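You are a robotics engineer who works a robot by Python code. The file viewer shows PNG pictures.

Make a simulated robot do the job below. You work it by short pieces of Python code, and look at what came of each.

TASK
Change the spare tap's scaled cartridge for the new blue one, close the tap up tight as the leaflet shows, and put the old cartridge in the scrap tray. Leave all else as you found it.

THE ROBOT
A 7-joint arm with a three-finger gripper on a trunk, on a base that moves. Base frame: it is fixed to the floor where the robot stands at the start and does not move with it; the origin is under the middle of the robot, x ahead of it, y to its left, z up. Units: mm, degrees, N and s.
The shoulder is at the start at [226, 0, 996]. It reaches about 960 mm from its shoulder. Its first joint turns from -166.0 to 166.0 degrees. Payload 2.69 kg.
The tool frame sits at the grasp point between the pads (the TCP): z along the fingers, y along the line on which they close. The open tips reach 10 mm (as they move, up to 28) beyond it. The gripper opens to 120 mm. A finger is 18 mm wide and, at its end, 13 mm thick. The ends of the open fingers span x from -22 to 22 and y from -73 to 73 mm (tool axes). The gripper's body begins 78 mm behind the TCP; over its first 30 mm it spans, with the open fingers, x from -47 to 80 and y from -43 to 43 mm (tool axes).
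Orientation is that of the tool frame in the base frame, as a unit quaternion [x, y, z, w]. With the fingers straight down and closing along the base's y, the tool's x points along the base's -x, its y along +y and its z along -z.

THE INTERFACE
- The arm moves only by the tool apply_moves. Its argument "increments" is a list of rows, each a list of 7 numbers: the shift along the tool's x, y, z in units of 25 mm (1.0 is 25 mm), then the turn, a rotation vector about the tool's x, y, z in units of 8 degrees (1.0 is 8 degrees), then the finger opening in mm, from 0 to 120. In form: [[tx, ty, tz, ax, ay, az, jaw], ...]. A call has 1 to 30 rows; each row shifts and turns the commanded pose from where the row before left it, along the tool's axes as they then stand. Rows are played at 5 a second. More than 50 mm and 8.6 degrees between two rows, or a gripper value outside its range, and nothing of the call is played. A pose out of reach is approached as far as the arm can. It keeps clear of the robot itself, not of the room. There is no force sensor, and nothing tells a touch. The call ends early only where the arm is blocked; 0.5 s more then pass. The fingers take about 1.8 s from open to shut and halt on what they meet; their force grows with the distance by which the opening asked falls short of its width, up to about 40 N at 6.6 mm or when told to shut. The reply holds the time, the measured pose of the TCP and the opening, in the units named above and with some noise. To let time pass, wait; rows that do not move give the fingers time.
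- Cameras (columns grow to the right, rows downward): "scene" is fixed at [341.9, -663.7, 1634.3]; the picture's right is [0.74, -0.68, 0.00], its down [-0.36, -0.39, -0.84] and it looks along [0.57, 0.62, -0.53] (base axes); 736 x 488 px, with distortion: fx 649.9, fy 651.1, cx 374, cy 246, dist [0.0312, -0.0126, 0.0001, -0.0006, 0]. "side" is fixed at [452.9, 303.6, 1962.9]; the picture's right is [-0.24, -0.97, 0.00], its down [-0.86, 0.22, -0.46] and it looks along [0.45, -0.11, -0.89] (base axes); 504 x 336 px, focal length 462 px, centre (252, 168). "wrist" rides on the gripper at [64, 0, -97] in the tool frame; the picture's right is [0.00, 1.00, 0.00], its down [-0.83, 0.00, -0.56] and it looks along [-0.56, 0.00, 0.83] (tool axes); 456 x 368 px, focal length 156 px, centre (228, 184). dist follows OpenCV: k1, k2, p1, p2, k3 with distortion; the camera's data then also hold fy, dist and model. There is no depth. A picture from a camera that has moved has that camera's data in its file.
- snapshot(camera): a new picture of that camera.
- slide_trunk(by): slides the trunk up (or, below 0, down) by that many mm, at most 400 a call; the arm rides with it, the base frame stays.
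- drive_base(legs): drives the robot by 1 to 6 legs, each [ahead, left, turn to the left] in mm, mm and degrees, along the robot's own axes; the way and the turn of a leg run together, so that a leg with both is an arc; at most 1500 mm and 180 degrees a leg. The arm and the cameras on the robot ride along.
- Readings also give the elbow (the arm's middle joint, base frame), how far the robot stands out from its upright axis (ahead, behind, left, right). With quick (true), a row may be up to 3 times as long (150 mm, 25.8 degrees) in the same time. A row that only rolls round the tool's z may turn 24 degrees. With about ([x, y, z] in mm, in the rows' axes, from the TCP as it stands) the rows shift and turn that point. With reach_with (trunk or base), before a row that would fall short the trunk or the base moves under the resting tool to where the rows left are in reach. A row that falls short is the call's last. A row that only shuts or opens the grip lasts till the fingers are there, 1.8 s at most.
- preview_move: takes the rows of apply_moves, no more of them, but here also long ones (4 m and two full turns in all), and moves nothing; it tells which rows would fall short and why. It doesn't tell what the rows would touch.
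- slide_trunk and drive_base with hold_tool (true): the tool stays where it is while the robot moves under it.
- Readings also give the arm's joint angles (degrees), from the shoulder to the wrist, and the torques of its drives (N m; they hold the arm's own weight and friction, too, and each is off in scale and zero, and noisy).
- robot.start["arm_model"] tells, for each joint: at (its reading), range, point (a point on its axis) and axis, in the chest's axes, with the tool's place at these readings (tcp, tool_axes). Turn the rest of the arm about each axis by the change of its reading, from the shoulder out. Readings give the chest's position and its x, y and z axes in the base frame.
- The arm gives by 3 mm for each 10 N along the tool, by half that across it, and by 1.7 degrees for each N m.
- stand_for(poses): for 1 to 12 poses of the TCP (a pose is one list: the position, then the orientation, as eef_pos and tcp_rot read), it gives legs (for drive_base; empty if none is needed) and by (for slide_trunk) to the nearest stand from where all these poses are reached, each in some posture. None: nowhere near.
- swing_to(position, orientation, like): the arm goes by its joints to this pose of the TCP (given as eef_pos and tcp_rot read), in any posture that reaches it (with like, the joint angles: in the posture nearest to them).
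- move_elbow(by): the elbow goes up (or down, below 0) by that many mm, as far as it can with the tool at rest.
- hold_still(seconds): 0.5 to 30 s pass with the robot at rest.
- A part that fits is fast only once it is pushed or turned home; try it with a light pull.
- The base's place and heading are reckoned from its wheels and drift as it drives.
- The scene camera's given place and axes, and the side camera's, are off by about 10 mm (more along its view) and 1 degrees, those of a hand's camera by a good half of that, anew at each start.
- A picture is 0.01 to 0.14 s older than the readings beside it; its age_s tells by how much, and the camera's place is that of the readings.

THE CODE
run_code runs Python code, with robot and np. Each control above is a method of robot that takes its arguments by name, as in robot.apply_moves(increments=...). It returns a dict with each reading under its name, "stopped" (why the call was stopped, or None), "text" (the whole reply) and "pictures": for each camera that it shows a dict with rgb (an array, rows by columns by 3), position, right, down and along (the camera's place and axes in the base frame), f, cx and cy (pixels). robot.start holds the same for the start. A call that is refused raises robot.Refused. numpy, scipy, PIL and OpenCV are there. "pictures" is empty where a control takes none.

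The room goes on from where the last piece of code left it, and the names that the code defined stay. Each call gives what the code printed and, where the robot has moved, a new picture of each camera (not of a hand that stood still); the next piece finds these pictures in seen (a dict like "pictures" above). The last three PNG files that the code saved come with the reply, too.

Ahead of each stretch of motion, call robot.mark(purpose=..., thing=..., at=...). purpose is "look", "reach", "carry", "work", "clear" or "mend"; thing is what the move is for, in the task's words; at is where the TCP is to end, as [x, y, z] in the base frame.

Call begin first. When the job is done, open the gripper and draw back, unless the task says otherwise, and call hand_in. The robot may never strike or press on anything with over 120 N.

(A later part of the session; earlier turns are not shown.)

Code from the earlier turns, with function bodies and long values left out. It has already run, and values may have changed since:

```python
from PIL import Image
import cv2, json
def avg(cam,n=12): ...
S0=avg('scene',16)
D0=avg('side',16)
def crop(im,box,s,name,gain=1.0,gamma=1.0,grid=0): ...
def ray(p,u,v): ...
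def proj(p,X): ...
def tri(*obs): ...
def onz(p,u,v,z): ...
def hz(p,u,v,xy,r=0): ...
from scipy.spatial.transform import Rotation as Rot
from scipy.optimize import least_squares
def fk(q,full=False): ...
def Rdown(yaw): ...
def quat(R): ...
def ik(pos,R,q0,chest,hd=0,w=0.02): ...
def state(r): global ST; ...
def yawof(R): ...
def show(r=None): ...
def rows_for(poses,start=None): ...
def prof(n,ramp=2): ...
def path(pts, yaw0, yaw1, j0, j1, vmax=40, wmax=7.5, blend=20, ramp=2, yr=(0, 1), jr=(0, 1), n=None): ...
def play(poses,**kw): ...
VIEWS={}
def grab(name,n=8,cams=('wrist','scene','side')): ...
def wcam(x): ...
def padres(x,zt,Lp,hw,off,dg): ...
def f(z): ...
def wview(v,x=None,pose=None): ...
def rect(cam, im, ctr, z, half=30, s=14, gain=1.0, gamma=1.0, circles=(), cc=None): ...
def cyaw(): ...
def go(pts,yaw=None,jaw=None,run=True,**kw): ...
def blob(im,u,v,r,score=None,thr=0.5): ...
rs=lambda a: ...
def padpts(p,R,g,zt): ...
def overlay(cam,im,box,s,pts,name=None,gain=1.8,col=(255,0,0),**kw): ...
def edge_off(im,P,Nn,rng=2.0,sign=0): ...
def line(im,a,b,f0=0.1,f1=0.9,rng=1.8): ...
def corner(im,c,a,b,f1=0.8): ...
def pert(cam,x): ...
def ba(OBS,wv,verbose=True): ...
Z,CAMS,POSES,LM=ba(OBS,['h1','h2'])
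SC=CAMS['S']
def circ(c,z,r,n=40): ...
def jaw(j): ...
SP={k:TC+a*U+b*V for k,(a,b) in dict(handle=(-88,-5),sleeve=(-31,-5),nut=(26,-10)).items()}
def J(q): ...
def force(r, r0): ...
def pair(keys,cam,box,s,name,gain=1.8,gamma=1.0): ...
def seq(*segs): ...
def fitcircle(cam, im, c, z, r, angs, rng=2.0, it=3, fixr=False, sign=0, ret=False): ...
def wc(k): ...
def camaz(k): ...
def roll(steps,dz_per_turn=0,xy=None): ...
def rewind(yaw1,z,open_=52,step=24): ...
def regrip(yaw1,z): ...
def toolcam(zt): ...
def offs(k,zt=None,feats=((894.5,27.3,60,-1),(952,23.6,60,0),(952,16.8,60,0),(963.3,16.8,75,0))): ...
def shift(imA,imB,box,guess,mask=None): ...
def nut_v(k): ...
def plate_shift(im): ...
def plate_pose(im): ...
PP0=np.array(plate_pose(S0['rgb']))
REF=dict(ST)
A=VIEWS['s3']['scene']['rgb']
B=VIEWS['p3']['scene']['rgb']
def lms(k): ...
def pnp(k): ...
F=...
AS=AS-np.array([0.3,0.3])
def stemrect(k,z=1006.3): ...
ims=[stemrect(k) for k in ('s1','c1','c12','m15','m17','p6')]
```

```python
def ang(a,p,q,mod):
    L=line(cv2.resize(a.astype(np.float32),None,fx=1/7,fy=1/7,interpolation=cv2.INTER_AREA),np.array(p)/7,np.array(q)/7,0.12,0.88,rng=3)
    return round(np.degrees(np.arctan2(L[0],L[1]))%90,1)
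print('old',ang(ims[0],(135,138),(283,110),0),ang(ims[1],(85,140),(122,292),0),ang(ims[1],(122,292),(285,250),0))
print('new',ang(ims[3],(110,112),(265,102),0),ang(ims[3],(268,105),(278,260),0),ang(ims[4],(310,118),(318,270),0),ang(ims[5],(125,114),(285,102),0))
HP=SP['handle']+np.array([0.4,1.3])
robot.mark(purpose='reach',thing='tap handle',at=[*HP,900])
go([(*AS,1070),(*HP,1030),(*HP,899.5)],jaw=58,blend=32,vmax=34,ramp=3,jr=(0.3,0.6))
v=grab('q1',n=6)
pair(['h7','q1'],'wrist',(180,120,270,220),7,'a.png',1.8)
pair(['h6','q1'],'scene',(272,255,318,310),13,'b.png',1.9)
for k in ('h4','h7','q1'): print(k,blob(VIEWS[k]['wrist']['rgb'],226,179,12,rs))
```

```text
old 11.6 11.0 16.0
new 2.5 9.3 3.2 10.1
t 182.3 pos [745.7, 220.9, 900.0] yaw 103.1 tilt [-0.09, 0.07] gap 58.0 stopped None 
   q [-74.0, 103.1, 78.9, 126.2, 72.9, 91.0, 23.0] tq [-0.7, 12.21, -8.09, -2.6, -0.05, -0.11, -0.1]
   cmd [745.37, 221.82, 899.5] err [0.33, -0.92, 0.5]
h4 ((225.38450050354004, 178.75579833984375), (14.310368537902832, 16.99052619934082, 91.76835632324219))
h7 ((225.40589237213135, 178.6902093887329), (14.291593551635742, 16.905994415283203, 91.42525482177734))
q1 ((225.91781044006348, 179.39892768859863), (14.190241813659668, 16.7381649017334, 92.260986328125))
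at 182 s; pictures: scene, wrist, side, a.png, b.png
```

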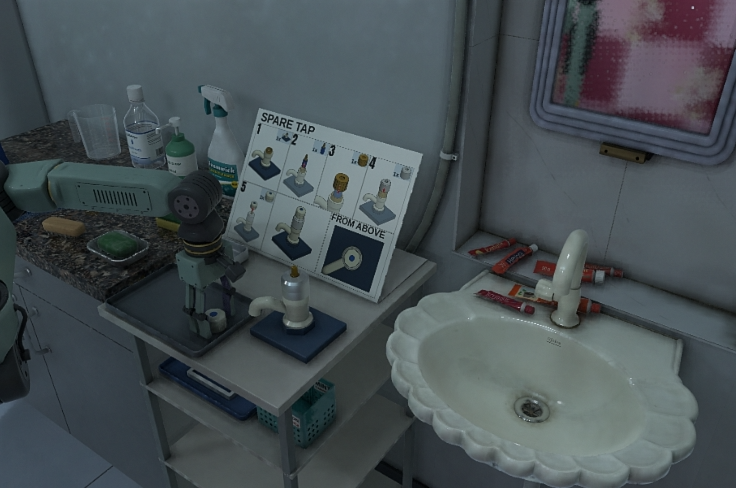

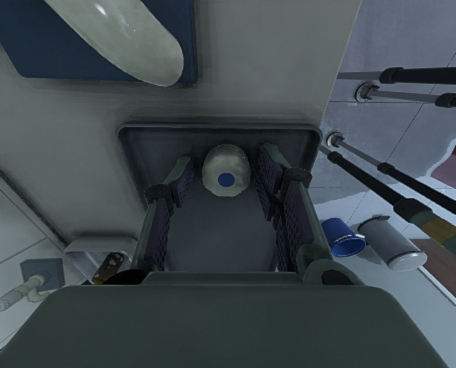

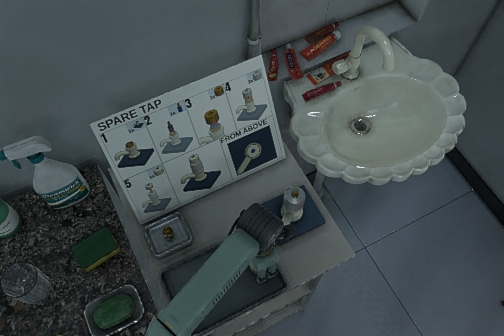

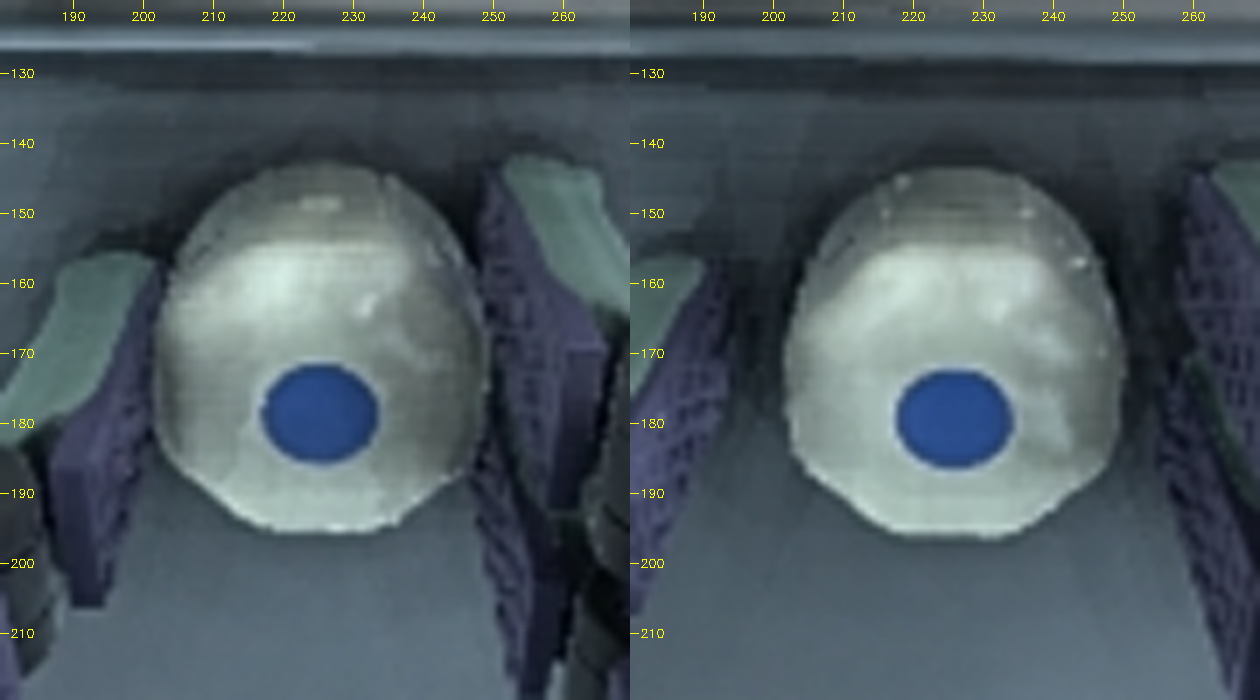

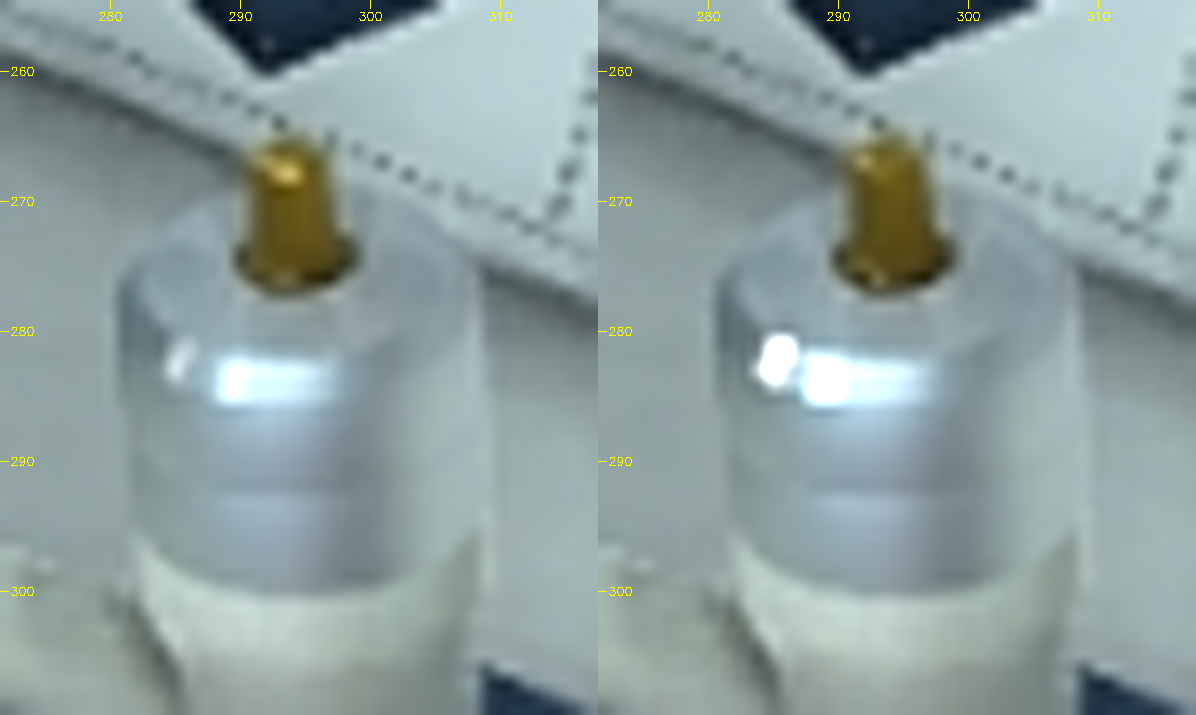

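```python
from scipy.spatial import ConvexHull
def stemfit(k,th0,fix=None):
    c=wview(VIEWS[k]); im=VIEWS[k]['wrist']['rgb'].astype(float)
    uv=proj(c,[851.3,108,1006.5])[0]
    # brass share of each pixel, from the blue channel
    x0,y0=int(uv[0])-13,int(uv[1])-3; B=im[y0:y0+14,x0:x0+27,2]; Y,X=np.mgrid[y0:y0+14,x0:x0+27]
    def hull(x):
        t=np.radians(x[2]+45+90*np.arange(4)); P=[]
        for hw,z in ((x[3],1006.5),(x[4],1006.5-x[5]),(x[4],992)): P+=[[x[0]+hw*2**.5*np.cos(a),x[1]+hw*2**.5*np.sin(a),z] for a in t]
        return ConvexHull(proj(c,np.array(P))).equations
    def sd(x): E=hull(x); return (X[...,None]*E[:,0]+Y[...,None]*E[:,1]+E[:,2]).max(-1)
    best=None
    for dx in (-1.5,0,1.5):
      for dy in (-1.5,0,1.5):
        x=np.array([851.3+dx,108+dy,th0,3.0,4.05,2.0]); d=sd(x); s=np.mean(np.minimum(B,110)[(d>0.5)&(d<2)])-np.mean(np.minimum(B,110)[(d<-0.5)&(d>-2)])
        if best is None or s>best[0]: best=(s,x)
    x=best[1]
    for it in range(3):
        d=sd(x); bg=np.percentile(B[(d>1.5)&(d<3.5)],70); fg=np.percentile(B[(d<-1.2)],40)
        # keep the edge pixels whose outside is plain bright background
        out=cv2.dilate(((d>1.6)&(d<3)&(B<0.8*bg)).astype(np.uint8),np.ones((5,5),np.uint8))
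        m=(np.abs(d)<2)&(out==0)
        from scipy.special import erf
        def f(y): return np.r_[((fg+(bg-fg)*0.5*(1+erf(sd(y)/0.62)))-np.clip(B,fg,bg))[m]/(bg-fg),(y[3:]-[3.0,4.05,2.0])*[0.5,0.5,0.3]]
        s=least_squares(f,x,loss='cauchy',f_scale=0.12,diff_step=[1e-5,1e-4,1e-3,1e-3,1e-3,1e-3]); x=s.x
    return x.round(1),int(m.sum()),round(float(np.median(np.abs(s.fun))),3)
for k in ('s1','n1','n3','n4','n5','c1','c2','c12','m11','m12'): print(k,*stemfit(k,11))
print()
for k in ('m13','m14','m15','m16','m17','p4','p6'): print(k,*stemfit(k,7))
```

```text
s1 [851.8 109.1  13.3   2.7   3.9   1.8] 57 0.054
n1 [851.5 107.5  10.1   3.1   4.2   2. ] 67 0.054
n3 [852.7 108.7  10.6   2.9   3.9   1.9] 77 0.039
n4 [850.8 108.   55.6   2.8   4.1   2. ] 38 0.08
n5 [852.3 108.8  11.5   3.5   3.9   2.1] 74 0.045
c1 [849.5 108.   12.7   2.9   3.9   1.8] 106 0.034
c2 [852.7 107.2  16.    2.9   3.9   1.8] 100 0.032
c12 [850.9 107.2  13.1   2.9   4.    2. ] 107 0.028
m11 [852.8 108.3  11.    2.9   4.2   1.9] 62 0.072
m12 [852.4 106.8  13.3   3.    4.4   2. ] 83 0.062

m13 [851.2 109.8   2.5   2.9   3.7   2. ] 63 0.12
m14 [851.5 109.2  20.1   3.    3.5   2. ] 45 0.059
m15 [851.  109.4   9.4   3.    4.2   2.1] 92 0.054
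m16 [850.3 108.    8.1   2.9   3.9   2. ] 78 0.051
m17 [852.3 108.7   2.6   3.5   3.6   2. ] 89 0.049
p4 [851.3 109.2  10.8   3.    3.7   2.1] 54 0.046
p6 [851.1 109.   10.2   3.    3.7   2.2] 56 0.086
at 182 s; pictures: none, as the robot has not moved
```

```python
HP2=HP+np.array([-0.4,0.4])
play([(np.array([*HP2,899.5]),Rdown(103),50),(np.array([*HP2,899.5]),Rdown(103),0)])
v=grab('q2',n=4,cams=('wrist',)); print(blob(v['wrist']['rgb'],226,179,12,rs))
AH=np.array([852.2,109.0])
robot.mark(purpose='carry',thing='tap handle',at=[*AH,1029])
go([(*HP2,1055),(*AH,1090),(*AH,1046)],yaw=74,blend=36,vmax=34,ramp=3,yr=(0.2,0.8)); REF=dict(ST)
v=grab('q3',n=8,cams=('wrist','scene'))
pair(['h5','q3'],'wrist',(192,105,260,205),8,'a.png',1.6)
pair(['h5','q3'],'scene',(265,230,325,310),10,'b.png',1.9)
def lms(k):
    c=wview(VIEWS[k]); im=VIEWS[k]['wrist']['rgb']; P={n:proj(c,LM[n])[0] for n in LM}; sqBL=proj(c,LM['sqBR']+LM['sqTL']-LM['sqTR'])[0]; o={}
    o['sqBR']=corner(im,P['sqBR'],P['sqTR'],sqBL,0.6); o['sqTR']=corner(im,P['sqTR'],P['sqBR'],P['sqTL'],0.6); o['ldot']=blob(im,*P['ldot'],7,rs)[0]
    o['plFR']=corner(im,P['plFR'],P['plBR'],P['plFL'],0.6); o['plBR']=corner(im,P['plBR'],P['plFR'],P['plBL'],0.6); o['tabFR']=corner(im,P['tabFR'],P['tabBR'],proj(c,LM['tabFR']+[-40,170,0])[0],0.4)
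    return o
for k in ('h4','h5','q3'): print(k,*pnp(k),'\n  ',offs(k,feats=((894.5,27.3,60,-1),(952.6,24,55,0))).tolist(),blob(VIEWS[k]['wrist']['rgb'],226,179,12,rs)[0])
```

```text
t 183.7 pos [744.5, 222.3, 899.8] yaw 103.1 tilt [-0.09, 0.07] gap 40.4 stopped None 
   q [-74.2, 103.1, 78.9, 126.3, 72.8, 91.0, 23.1] tq [-0.47, 12.46, -7.94, -2.89, -0.02, -0.01, -0.07]
   cmd [744.97, 222.22, 899.5] err [-0.47, 0.08, 0.3]
((225.47629356384277, 178.6620750427246), (14.320494651794434, 17.067302703857422, 91.12887573242188))
t 186.8 pos [851.3, 106.6, 1047.8] yaw 73.9 tilt [-0.23, 0.11] gap 40.4 stopped None 
   q [-45.4, 112.7, 72.5, 94.1, 65.2, 104.6, 50.3] tq [-1.0, 14.92, -8.23, -3.6, 0.05, -0.1, -0.1]
   cmd [852.2, 109.0, 1046.0] err [-0.9, -2.4, 1.8]
h4 [ 851.52  107.61 1029.72] [-0.15 -0.23 -0.11] [851.67 107.5 ] [ 0.1  0.1  0.   0.2 -0.1 -0.2 -0.1 -0.2  0.1 -0.   0.1  0.1] 
   [[-0.55, 0.78], [-0.51, 0.72]] (225.38450050354004, 178.75579833984375)
h5 [ 851.96  106.97 1043.73] [ 0.12 -0.18  0.05] [852.08 107.05] [ 0.1  0.  -0.1  0.   0.2  0.  -0.3 -0.2  0.  -0.   0.1  0.1] 
   [[0.64, 0.92], [0.74, 0.86]] (225.3627290725708, 178.76131534576416)
q3 [ 852.1   107.68 1048.45] [0.01 0.11 0.07] [852.03 107.68] [-0.  -0.   0.1 -0.  -0.1  0.1 -0.1 -0.1  0.   0.   0.1  0.1] 
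   [[0.99, -0.0], [1.06, 0.18]] (225.38722324371338, 178.76932907104492)
at 187 s; pictures: scene, wrist, side, a.png, b.png
```

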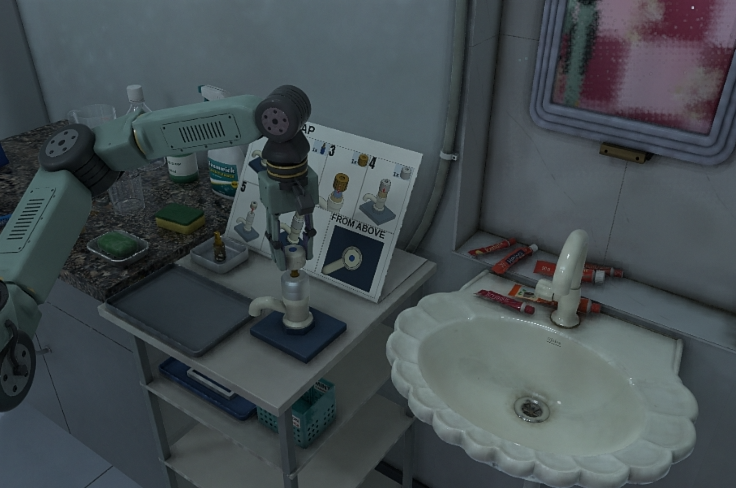

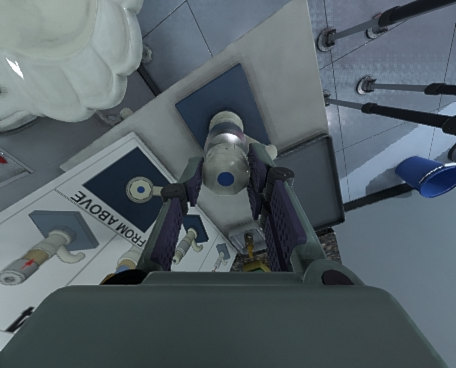

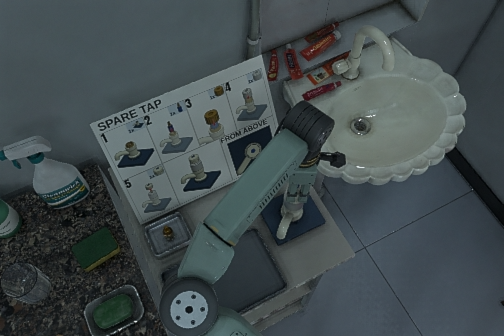

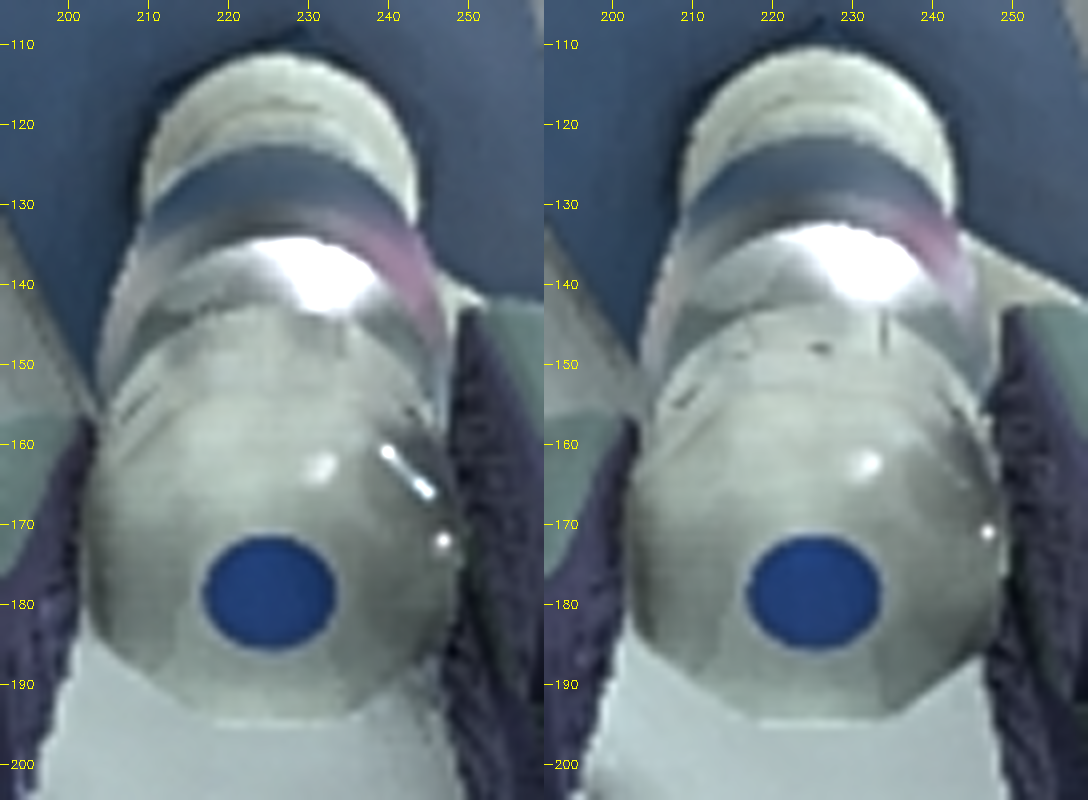

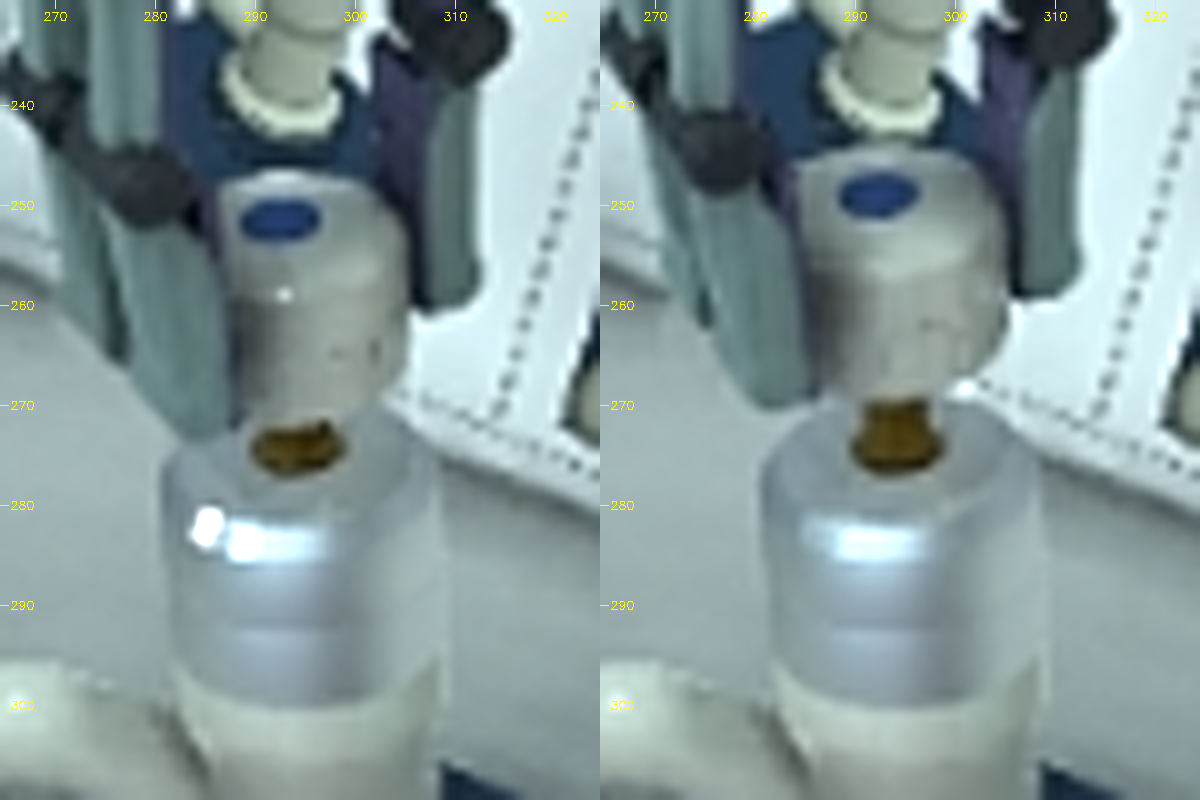

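```python
AH=AH+np.array([-0.1,-0.6])
robot.mark(purpose='work',thing='tap handle',at=[*AH,1028])
play([(np.array([*AH,z]),Rdown(74),0) for z in (1043.5,1041,1039,1037,1035)]); F=force(ST,REF); print(F)
v=grab('q4',n=6,cams=('wrist','scene')); print(*pnp('q4')[:3])
pair(['h4','q4'],'scene',(265,230,325,310),10,'b.png',1.9)
```

```text
t 188.1 pos [851.6, 107.9, 1035.7] yaw 74.0 tilt [-0.23, 0.11] gap 40.4 stopped None 
   q [-45.6, 111.9, 73.3, 95.4, 66.0, 103.6, 49.8] tq [-0.14, 15.58, -8.51, -3.04, -0.25, -0.22, -0.12]
   cmd [852.1, 108.4, 1035.0] err [-0.5, -0.5, 0.7]
(array([-0.9, -1.3,  0.5]), np.float64(-0.02))
[ 851.48  106.25 1036.42] [ 0.34 -0.02  0.08] [851.49 106.47]
at 188 s; pictures: scene, wrist, side, b.png
```

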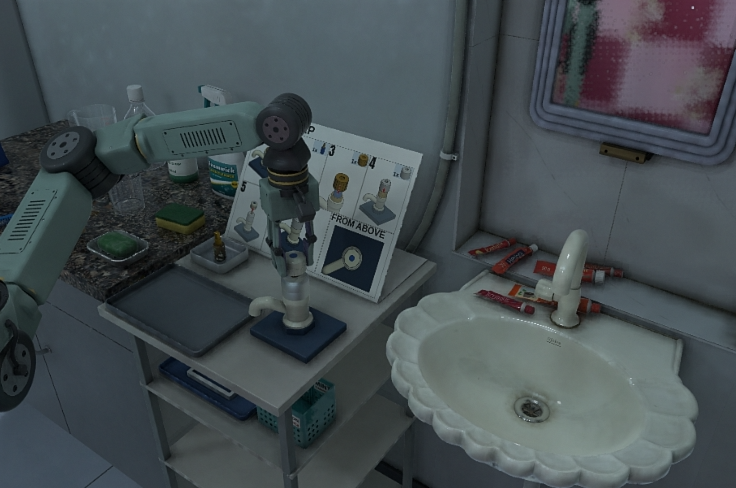

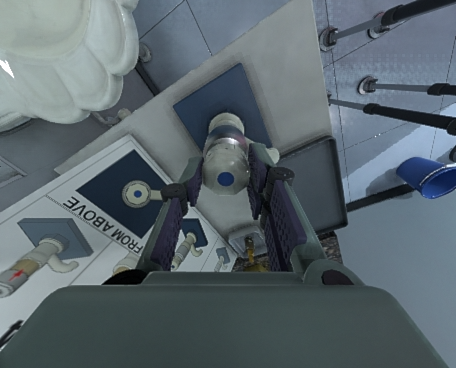

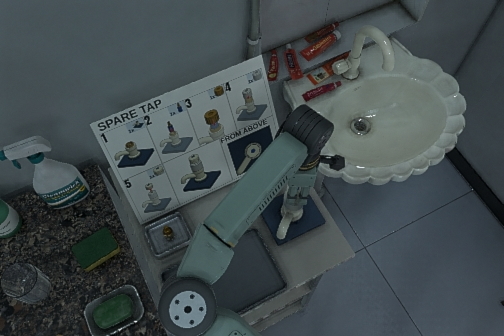

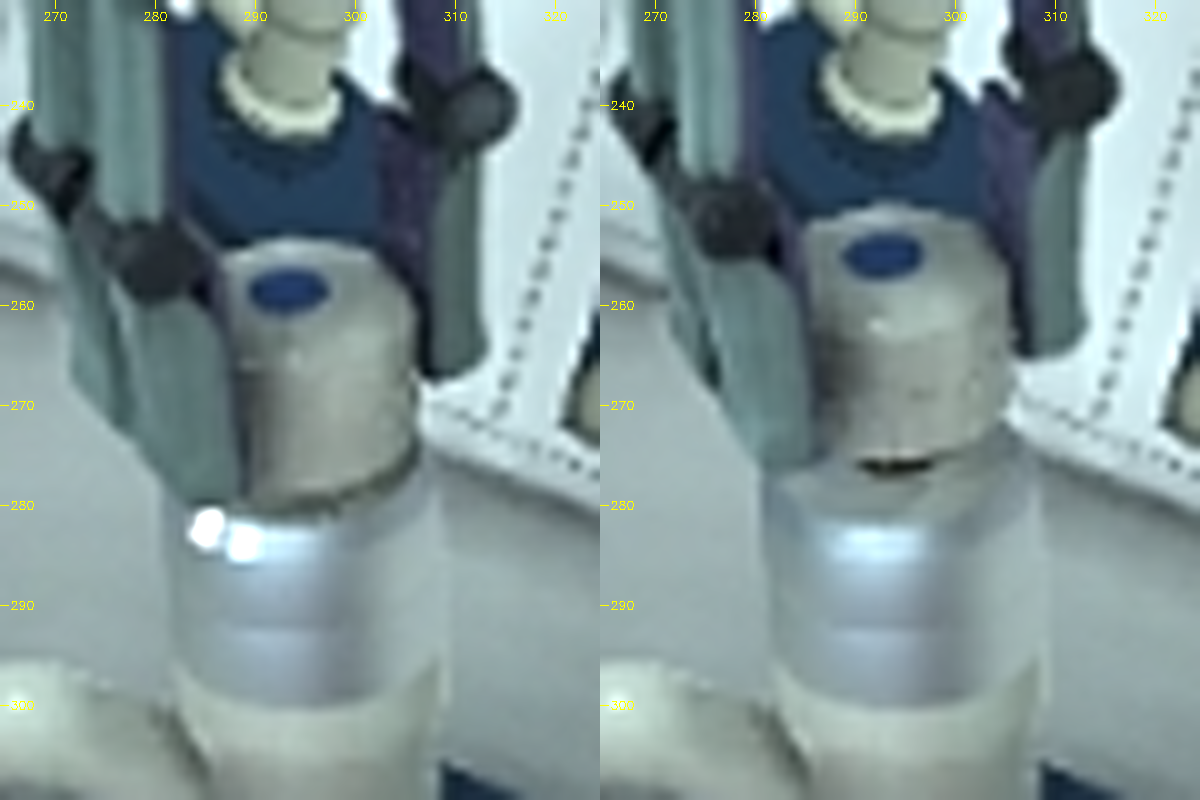

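```python
AH=AH+np.array([0.1,0.2])
play([(np.array([*AH,z]),Rdown(74),0) for z in (1032.5,1030,1027.5,1025.5,1024)]); F=force(ST,REF); print(F)
v=grab('q5',n=6,cams=('wrist','scene')); print(*pnp('q5')[:3])
bs=lambda a:a[...,2]-a[...,0]
for k in ('h4','q5'): print(k,blob(VIEWS[k]['scene']['rgb'],293,258,5,bs)[0],blob(VIEWS[k]['wrist']['rgb'],226,179,12,rs)[0])
pair(['h4','q5'],'scene',(265,230,325,310),10,'b.png',1.9)
```

```text
t 189.2 pos [851.8, 107.4, 1028.2] yaw 73.9 tilt [0.02, 0.16] gap 40.4 stopped None 
   q [-45.9, 111.2, 73.7, 96.2, 66.5, 102.8, 49.6] tq [-0.91, 12.2, -5.04, -2.65, 0.11, -0.06, -0.01]
   cmd [852.2, 108.6, 1024.0] err [-0.4, -1.2, 4.2]
(array([ 0.2,  0.2, -8.9]), np.float64(0.09))
[ 851.35  106.08 1029.28] [ 0.33 -0.2   0.04] [851.48 106.3 ]
h4 (293.32472562789917, 258.37143087387085) (225.38450050354004, 178.75579833984375)
q5 (293.18268871307373, 258.5444140434265) (225.39459037780762, 178.77487182617188)
at 189 s; pictures: scene, wrist, side, b.png
```

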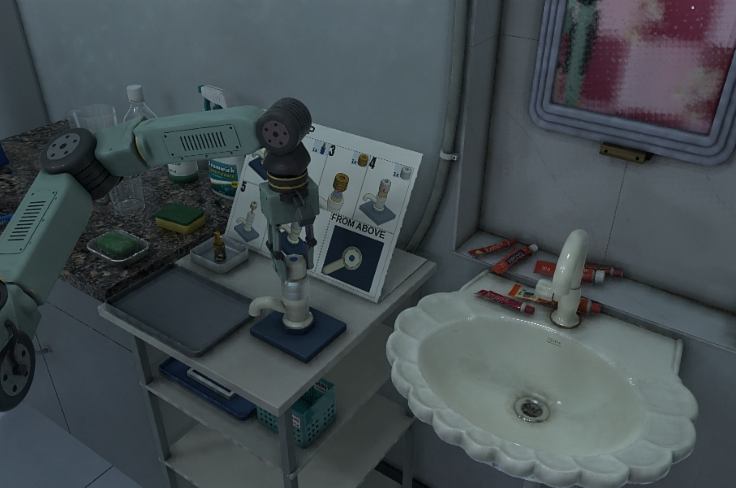

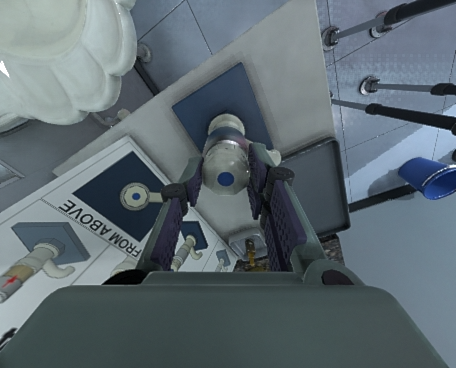

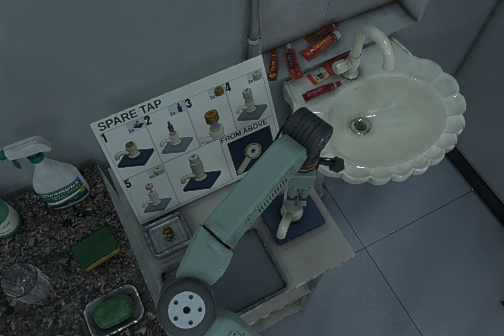

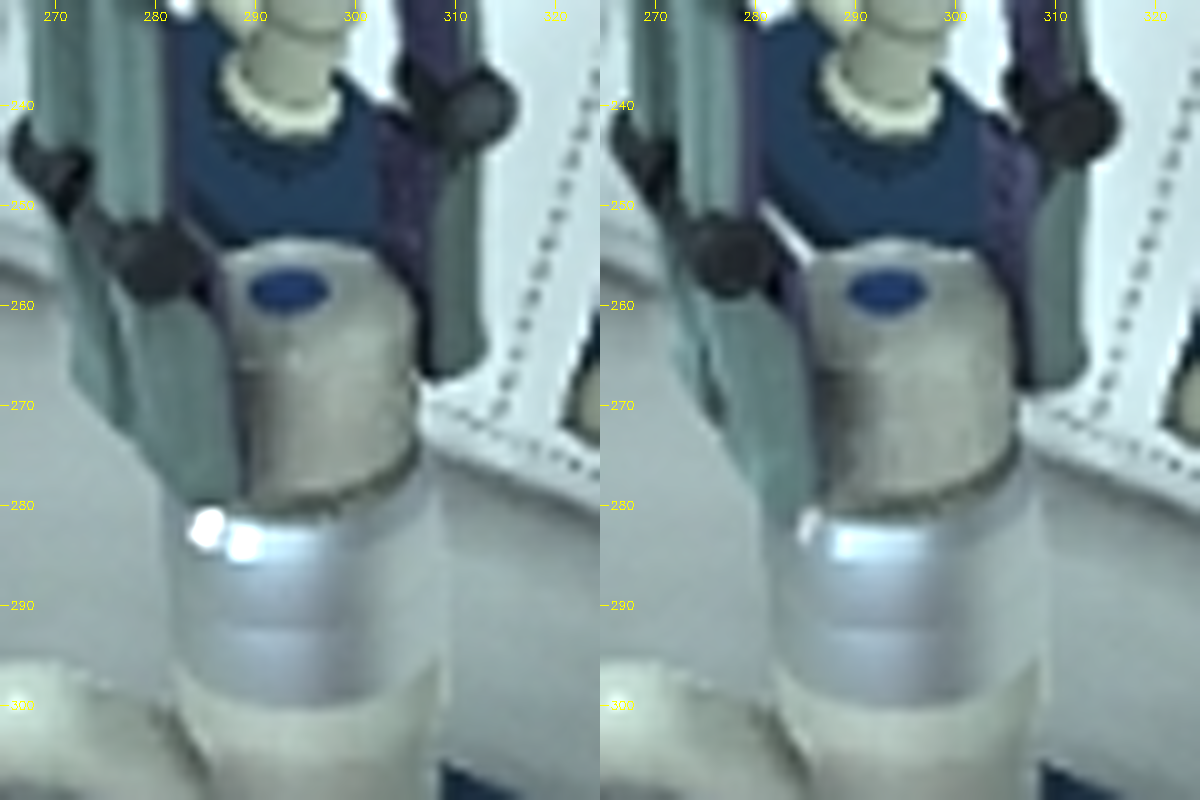

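```python
play([(np.array([*AH,z]),Rdown(74),0) for z in (1027.5,1030.3)]); F=force(ST,REF); print(F)
v=grab('q6',n=6,cams=('wrist','scene')); print(*pnp('q6')[:3]); print(blob(v['scene']['rgb'],293,258,5,bs)[0])
```

```text
t 190.0 pos [852.9, 107.3, 1030.7] yaw 73.9 tilt [-0.14, 0.18] gap 40.4 stopped None 
   q [-45.7, 111.5, 73.6, 95.8, 66.3, 103.2, 49.7] tq [0.27, 15.55, -8.46, -3.82, -0.04, 0.0, -0.03]
   cmd [852.2, 108.6, 1030.3] err [0.7, -1.3, 0.4]
(array([-0.5, -0.4,  1.2]), np.float64(0.07))
[ 851.76  105.97 1031.55] [ 0.37 -0.01  0.09] [851.77 106.21]
(293.24953746795654, 257.38812494277954)
at 190 s; pictures: scene, wrist, side
```

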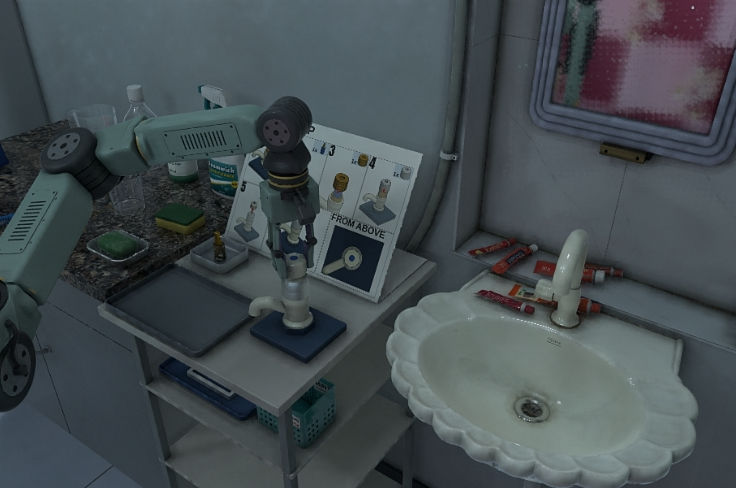

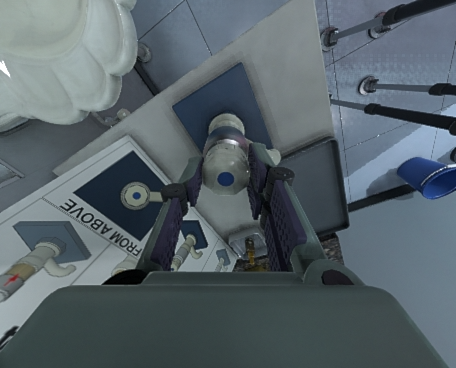

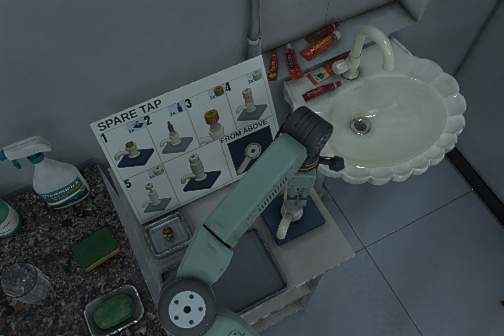

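```python
play([(np.array([*AH,z]),Rdown(74),0) for z in (1027.5,1024.5,1021.5,1019,1017)]); F=force(ST,REF); print(F)
v=grab('q7',n=8,cams=('wrist','scene')); print(*pnp('q7')[:3])
for k in ('q5','q7'): print(k,blob(VIEWS[k]['scene']['rgb'],293,258,5,bs)[0],blob(VIEWS[k]['wrist']['rgb'],226,179,12,rs)[0])
pair(['q5','q7'],'scene',(265,230,325,310),10,'b.png',1.9)
```

```text
t 191.2 pos [851.7, 107.5, 1028.2] yaw 73.9 tilt [0.34, 0.12] gap 40.4 stopped None 
   q [-45.9, 111.1, 73.7, 96.4, 66.9, 102.6, 49.6] tq [-0.07, 7.97, -0.42, -0.31, -0.37, -0.07, 0.0]
   cmd [852.2, 108.6, 1017.0] err [-0.5, -1.1, 11.2]
(array([ -1.4,  -1.1, -22.7]), np.float64(0.1))
[ 851.79  106.2  1029.46] [ 0.3  -0.44  0.04] [852.09 106.4 ]
q5 (293.18268871307373, 258.5444140434265) (225.39459037780762, 178.77487182617188)
q7 (293.33077096939087, 258.54399394989014) (225.37367153167725, 178.76630687713623)
at 191 s; pictures: scene, wrist, side, b.png
```

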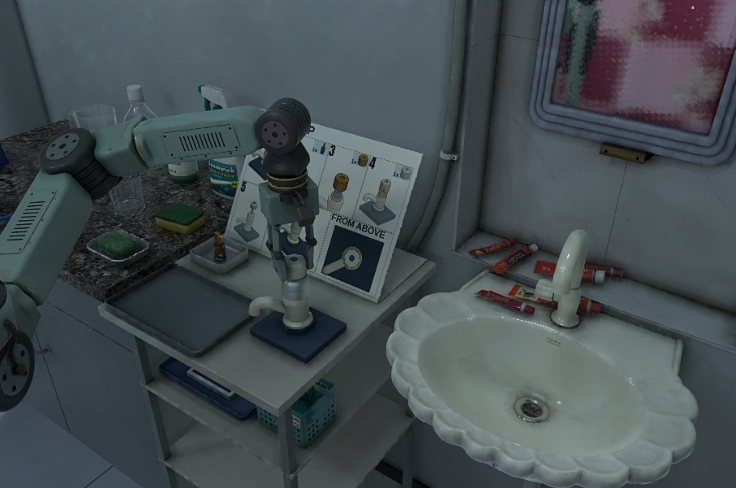

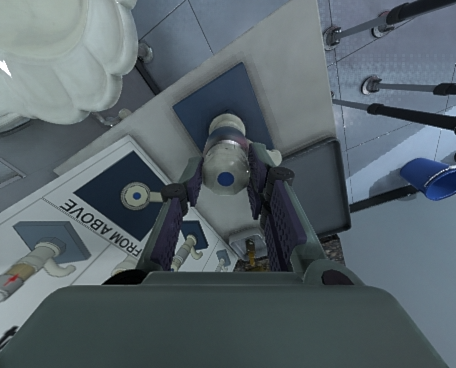

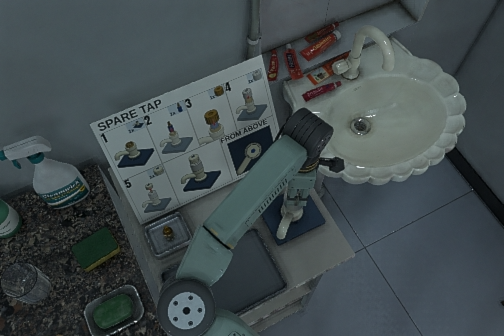

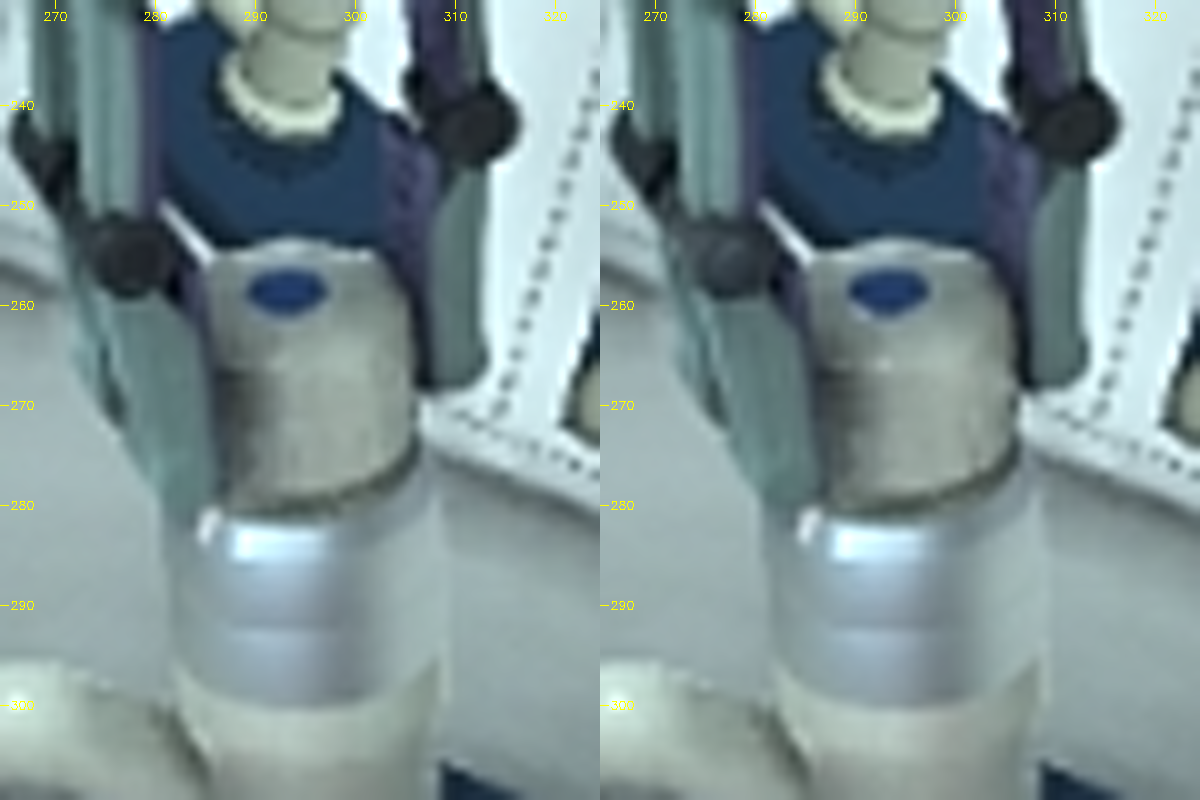

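```python
robot.mark(purpose='clear',thing='tap handle',at=[740,30,1105])
play([(np.array([*AH,1023]),Rdown(74),0),(np.array([*AH,1027.3]),Rdown(74),0),(np.array([*AH,1027.3]),Rdown(74),60)])
go([(*AH,1105),(740,30,1105)],jaw=90,blend=40,vmax=32,ramp=2,jr=(0.3,0.9))
v=grab('end',n=12)
print(blob(S0['rgb'],293,259,5,bs)[0],blob(v['scene']['rgb'],293,259,5,bs)[0],np.abs(np.array(plate_pose(v['scene']['rgb']))-PP0).max())
Image.fromarray(np.hstack([crop(im,(245,240,352,368),6,None,1.7) for im in (S0['rgb'],v['scene']['rgb'])])).save('a.png')
crop(v['side']['rgb'],(80,45,380,336),3,'b.png',1.6)
d=np.abs(v['side']['rgb']-D0['rgb']); crop(d,(0,0,504,336),2,'c.png',4)
```

```text
t 192.3 pos [850.9, 107.3, 1027.0] yaw 73.9 tilt [0.09, 0.07] gap 60.6 stopped None 
   q [-45.9, 111.2, 73.6, 96.4, 66.6, 102.8, 49.5] tq [-0.42, 14.71, -8.39, -3.68, -0.02, 0.04, -0.06]
   cmd [852.2, 108.6, 1027.3] err [-1.3, -1.3, -0.3]
t 194.6 pos [739.4, 29.4, 1105.7] yaw 73.9 tilt [0.07, -0.09] gap 90.2 stopped None 
   q [-42.6, 118.8, 61.4, 104.3, 53.5, 106.6, 31.0] tq [-0.01, 12.31, -7.31, -5.32, -0.12, 0.1, -0.07]
   cmd [740.0, 30.0, 1105.0] err [-0.6, -0.6, 0.7]
(293.1587142944336, 258.5463786125183) (291.0053451061249, 258.42366313934326) 0.12
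at 195 s; pictures: scene, wrist, side, a.png, b.png, c.png
```

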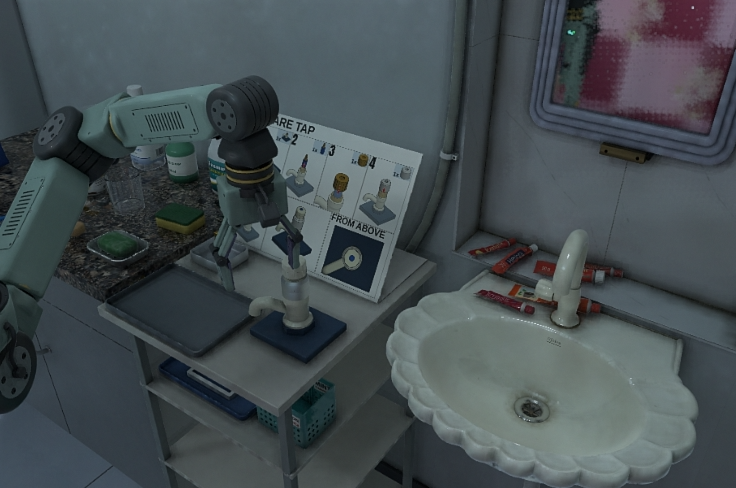

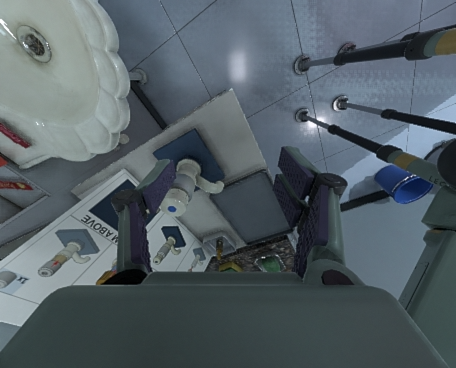

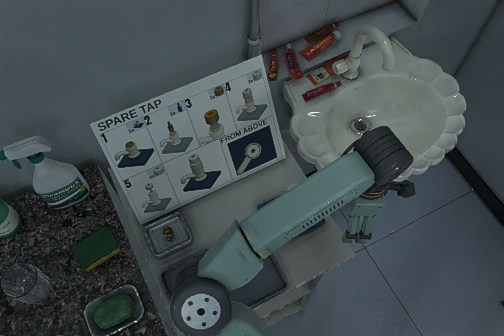

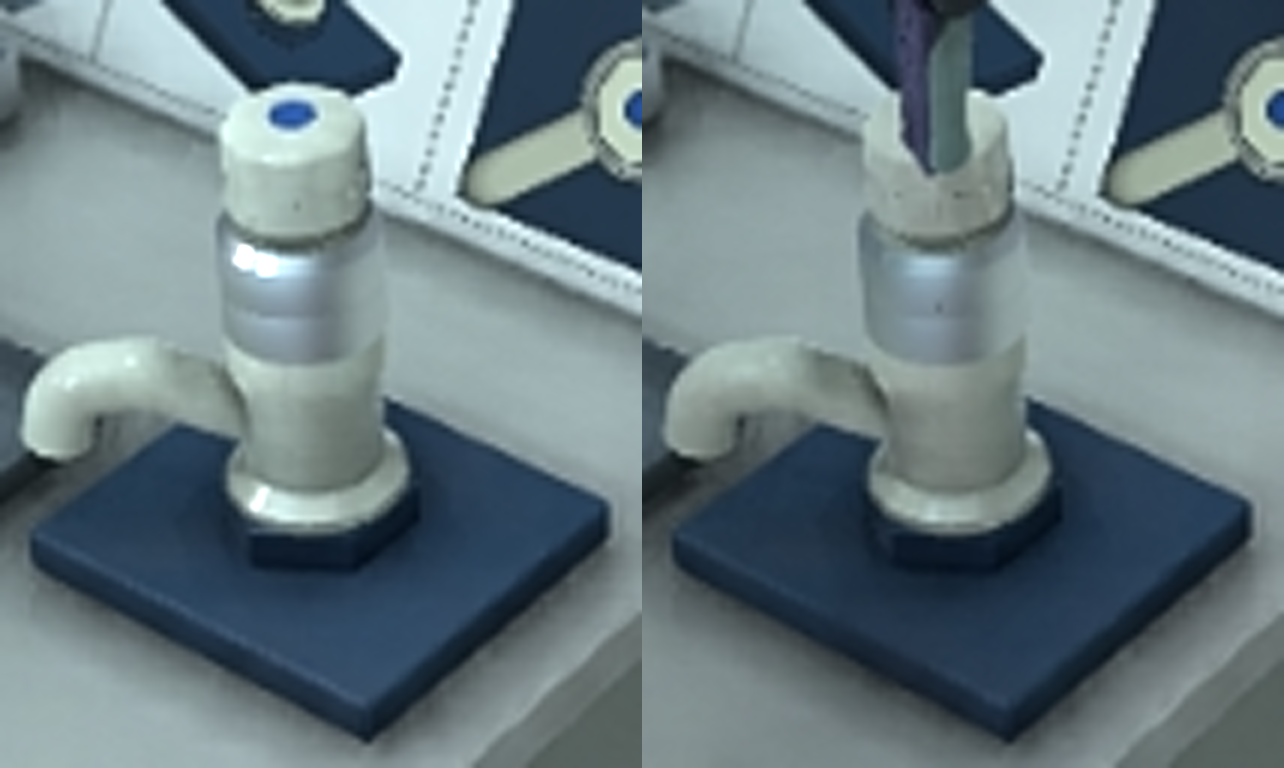

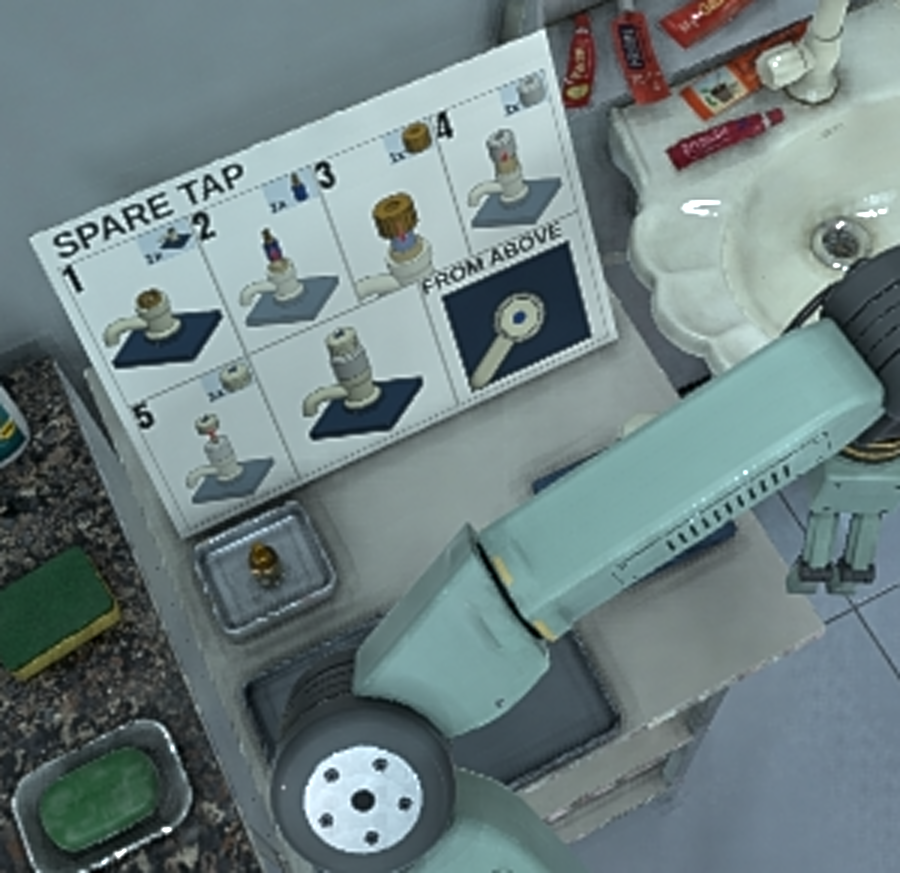

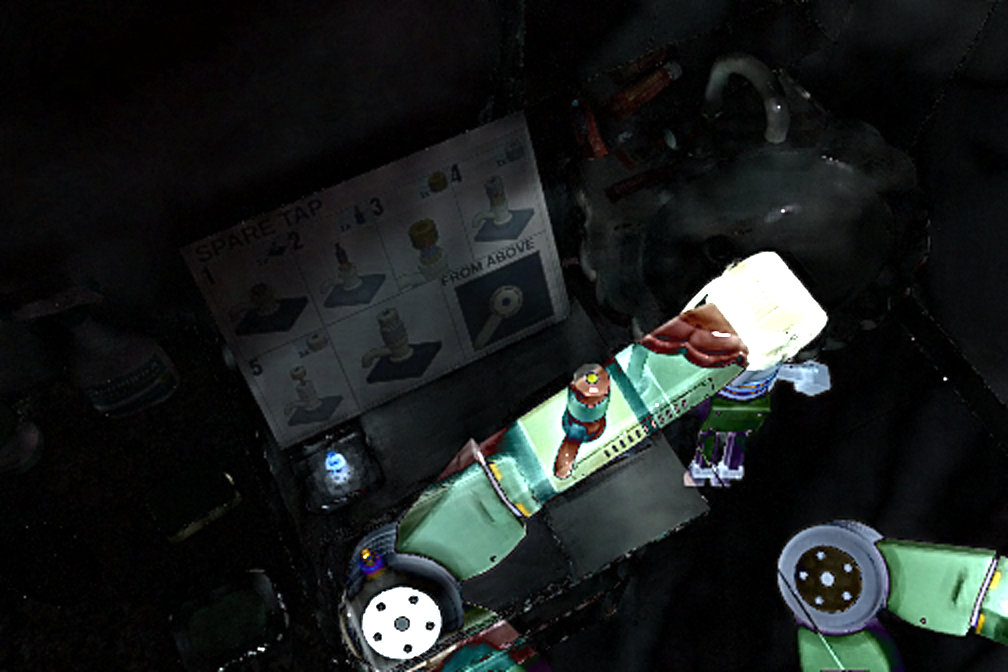

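Request:
hand_in()

```text
Handed in.
```

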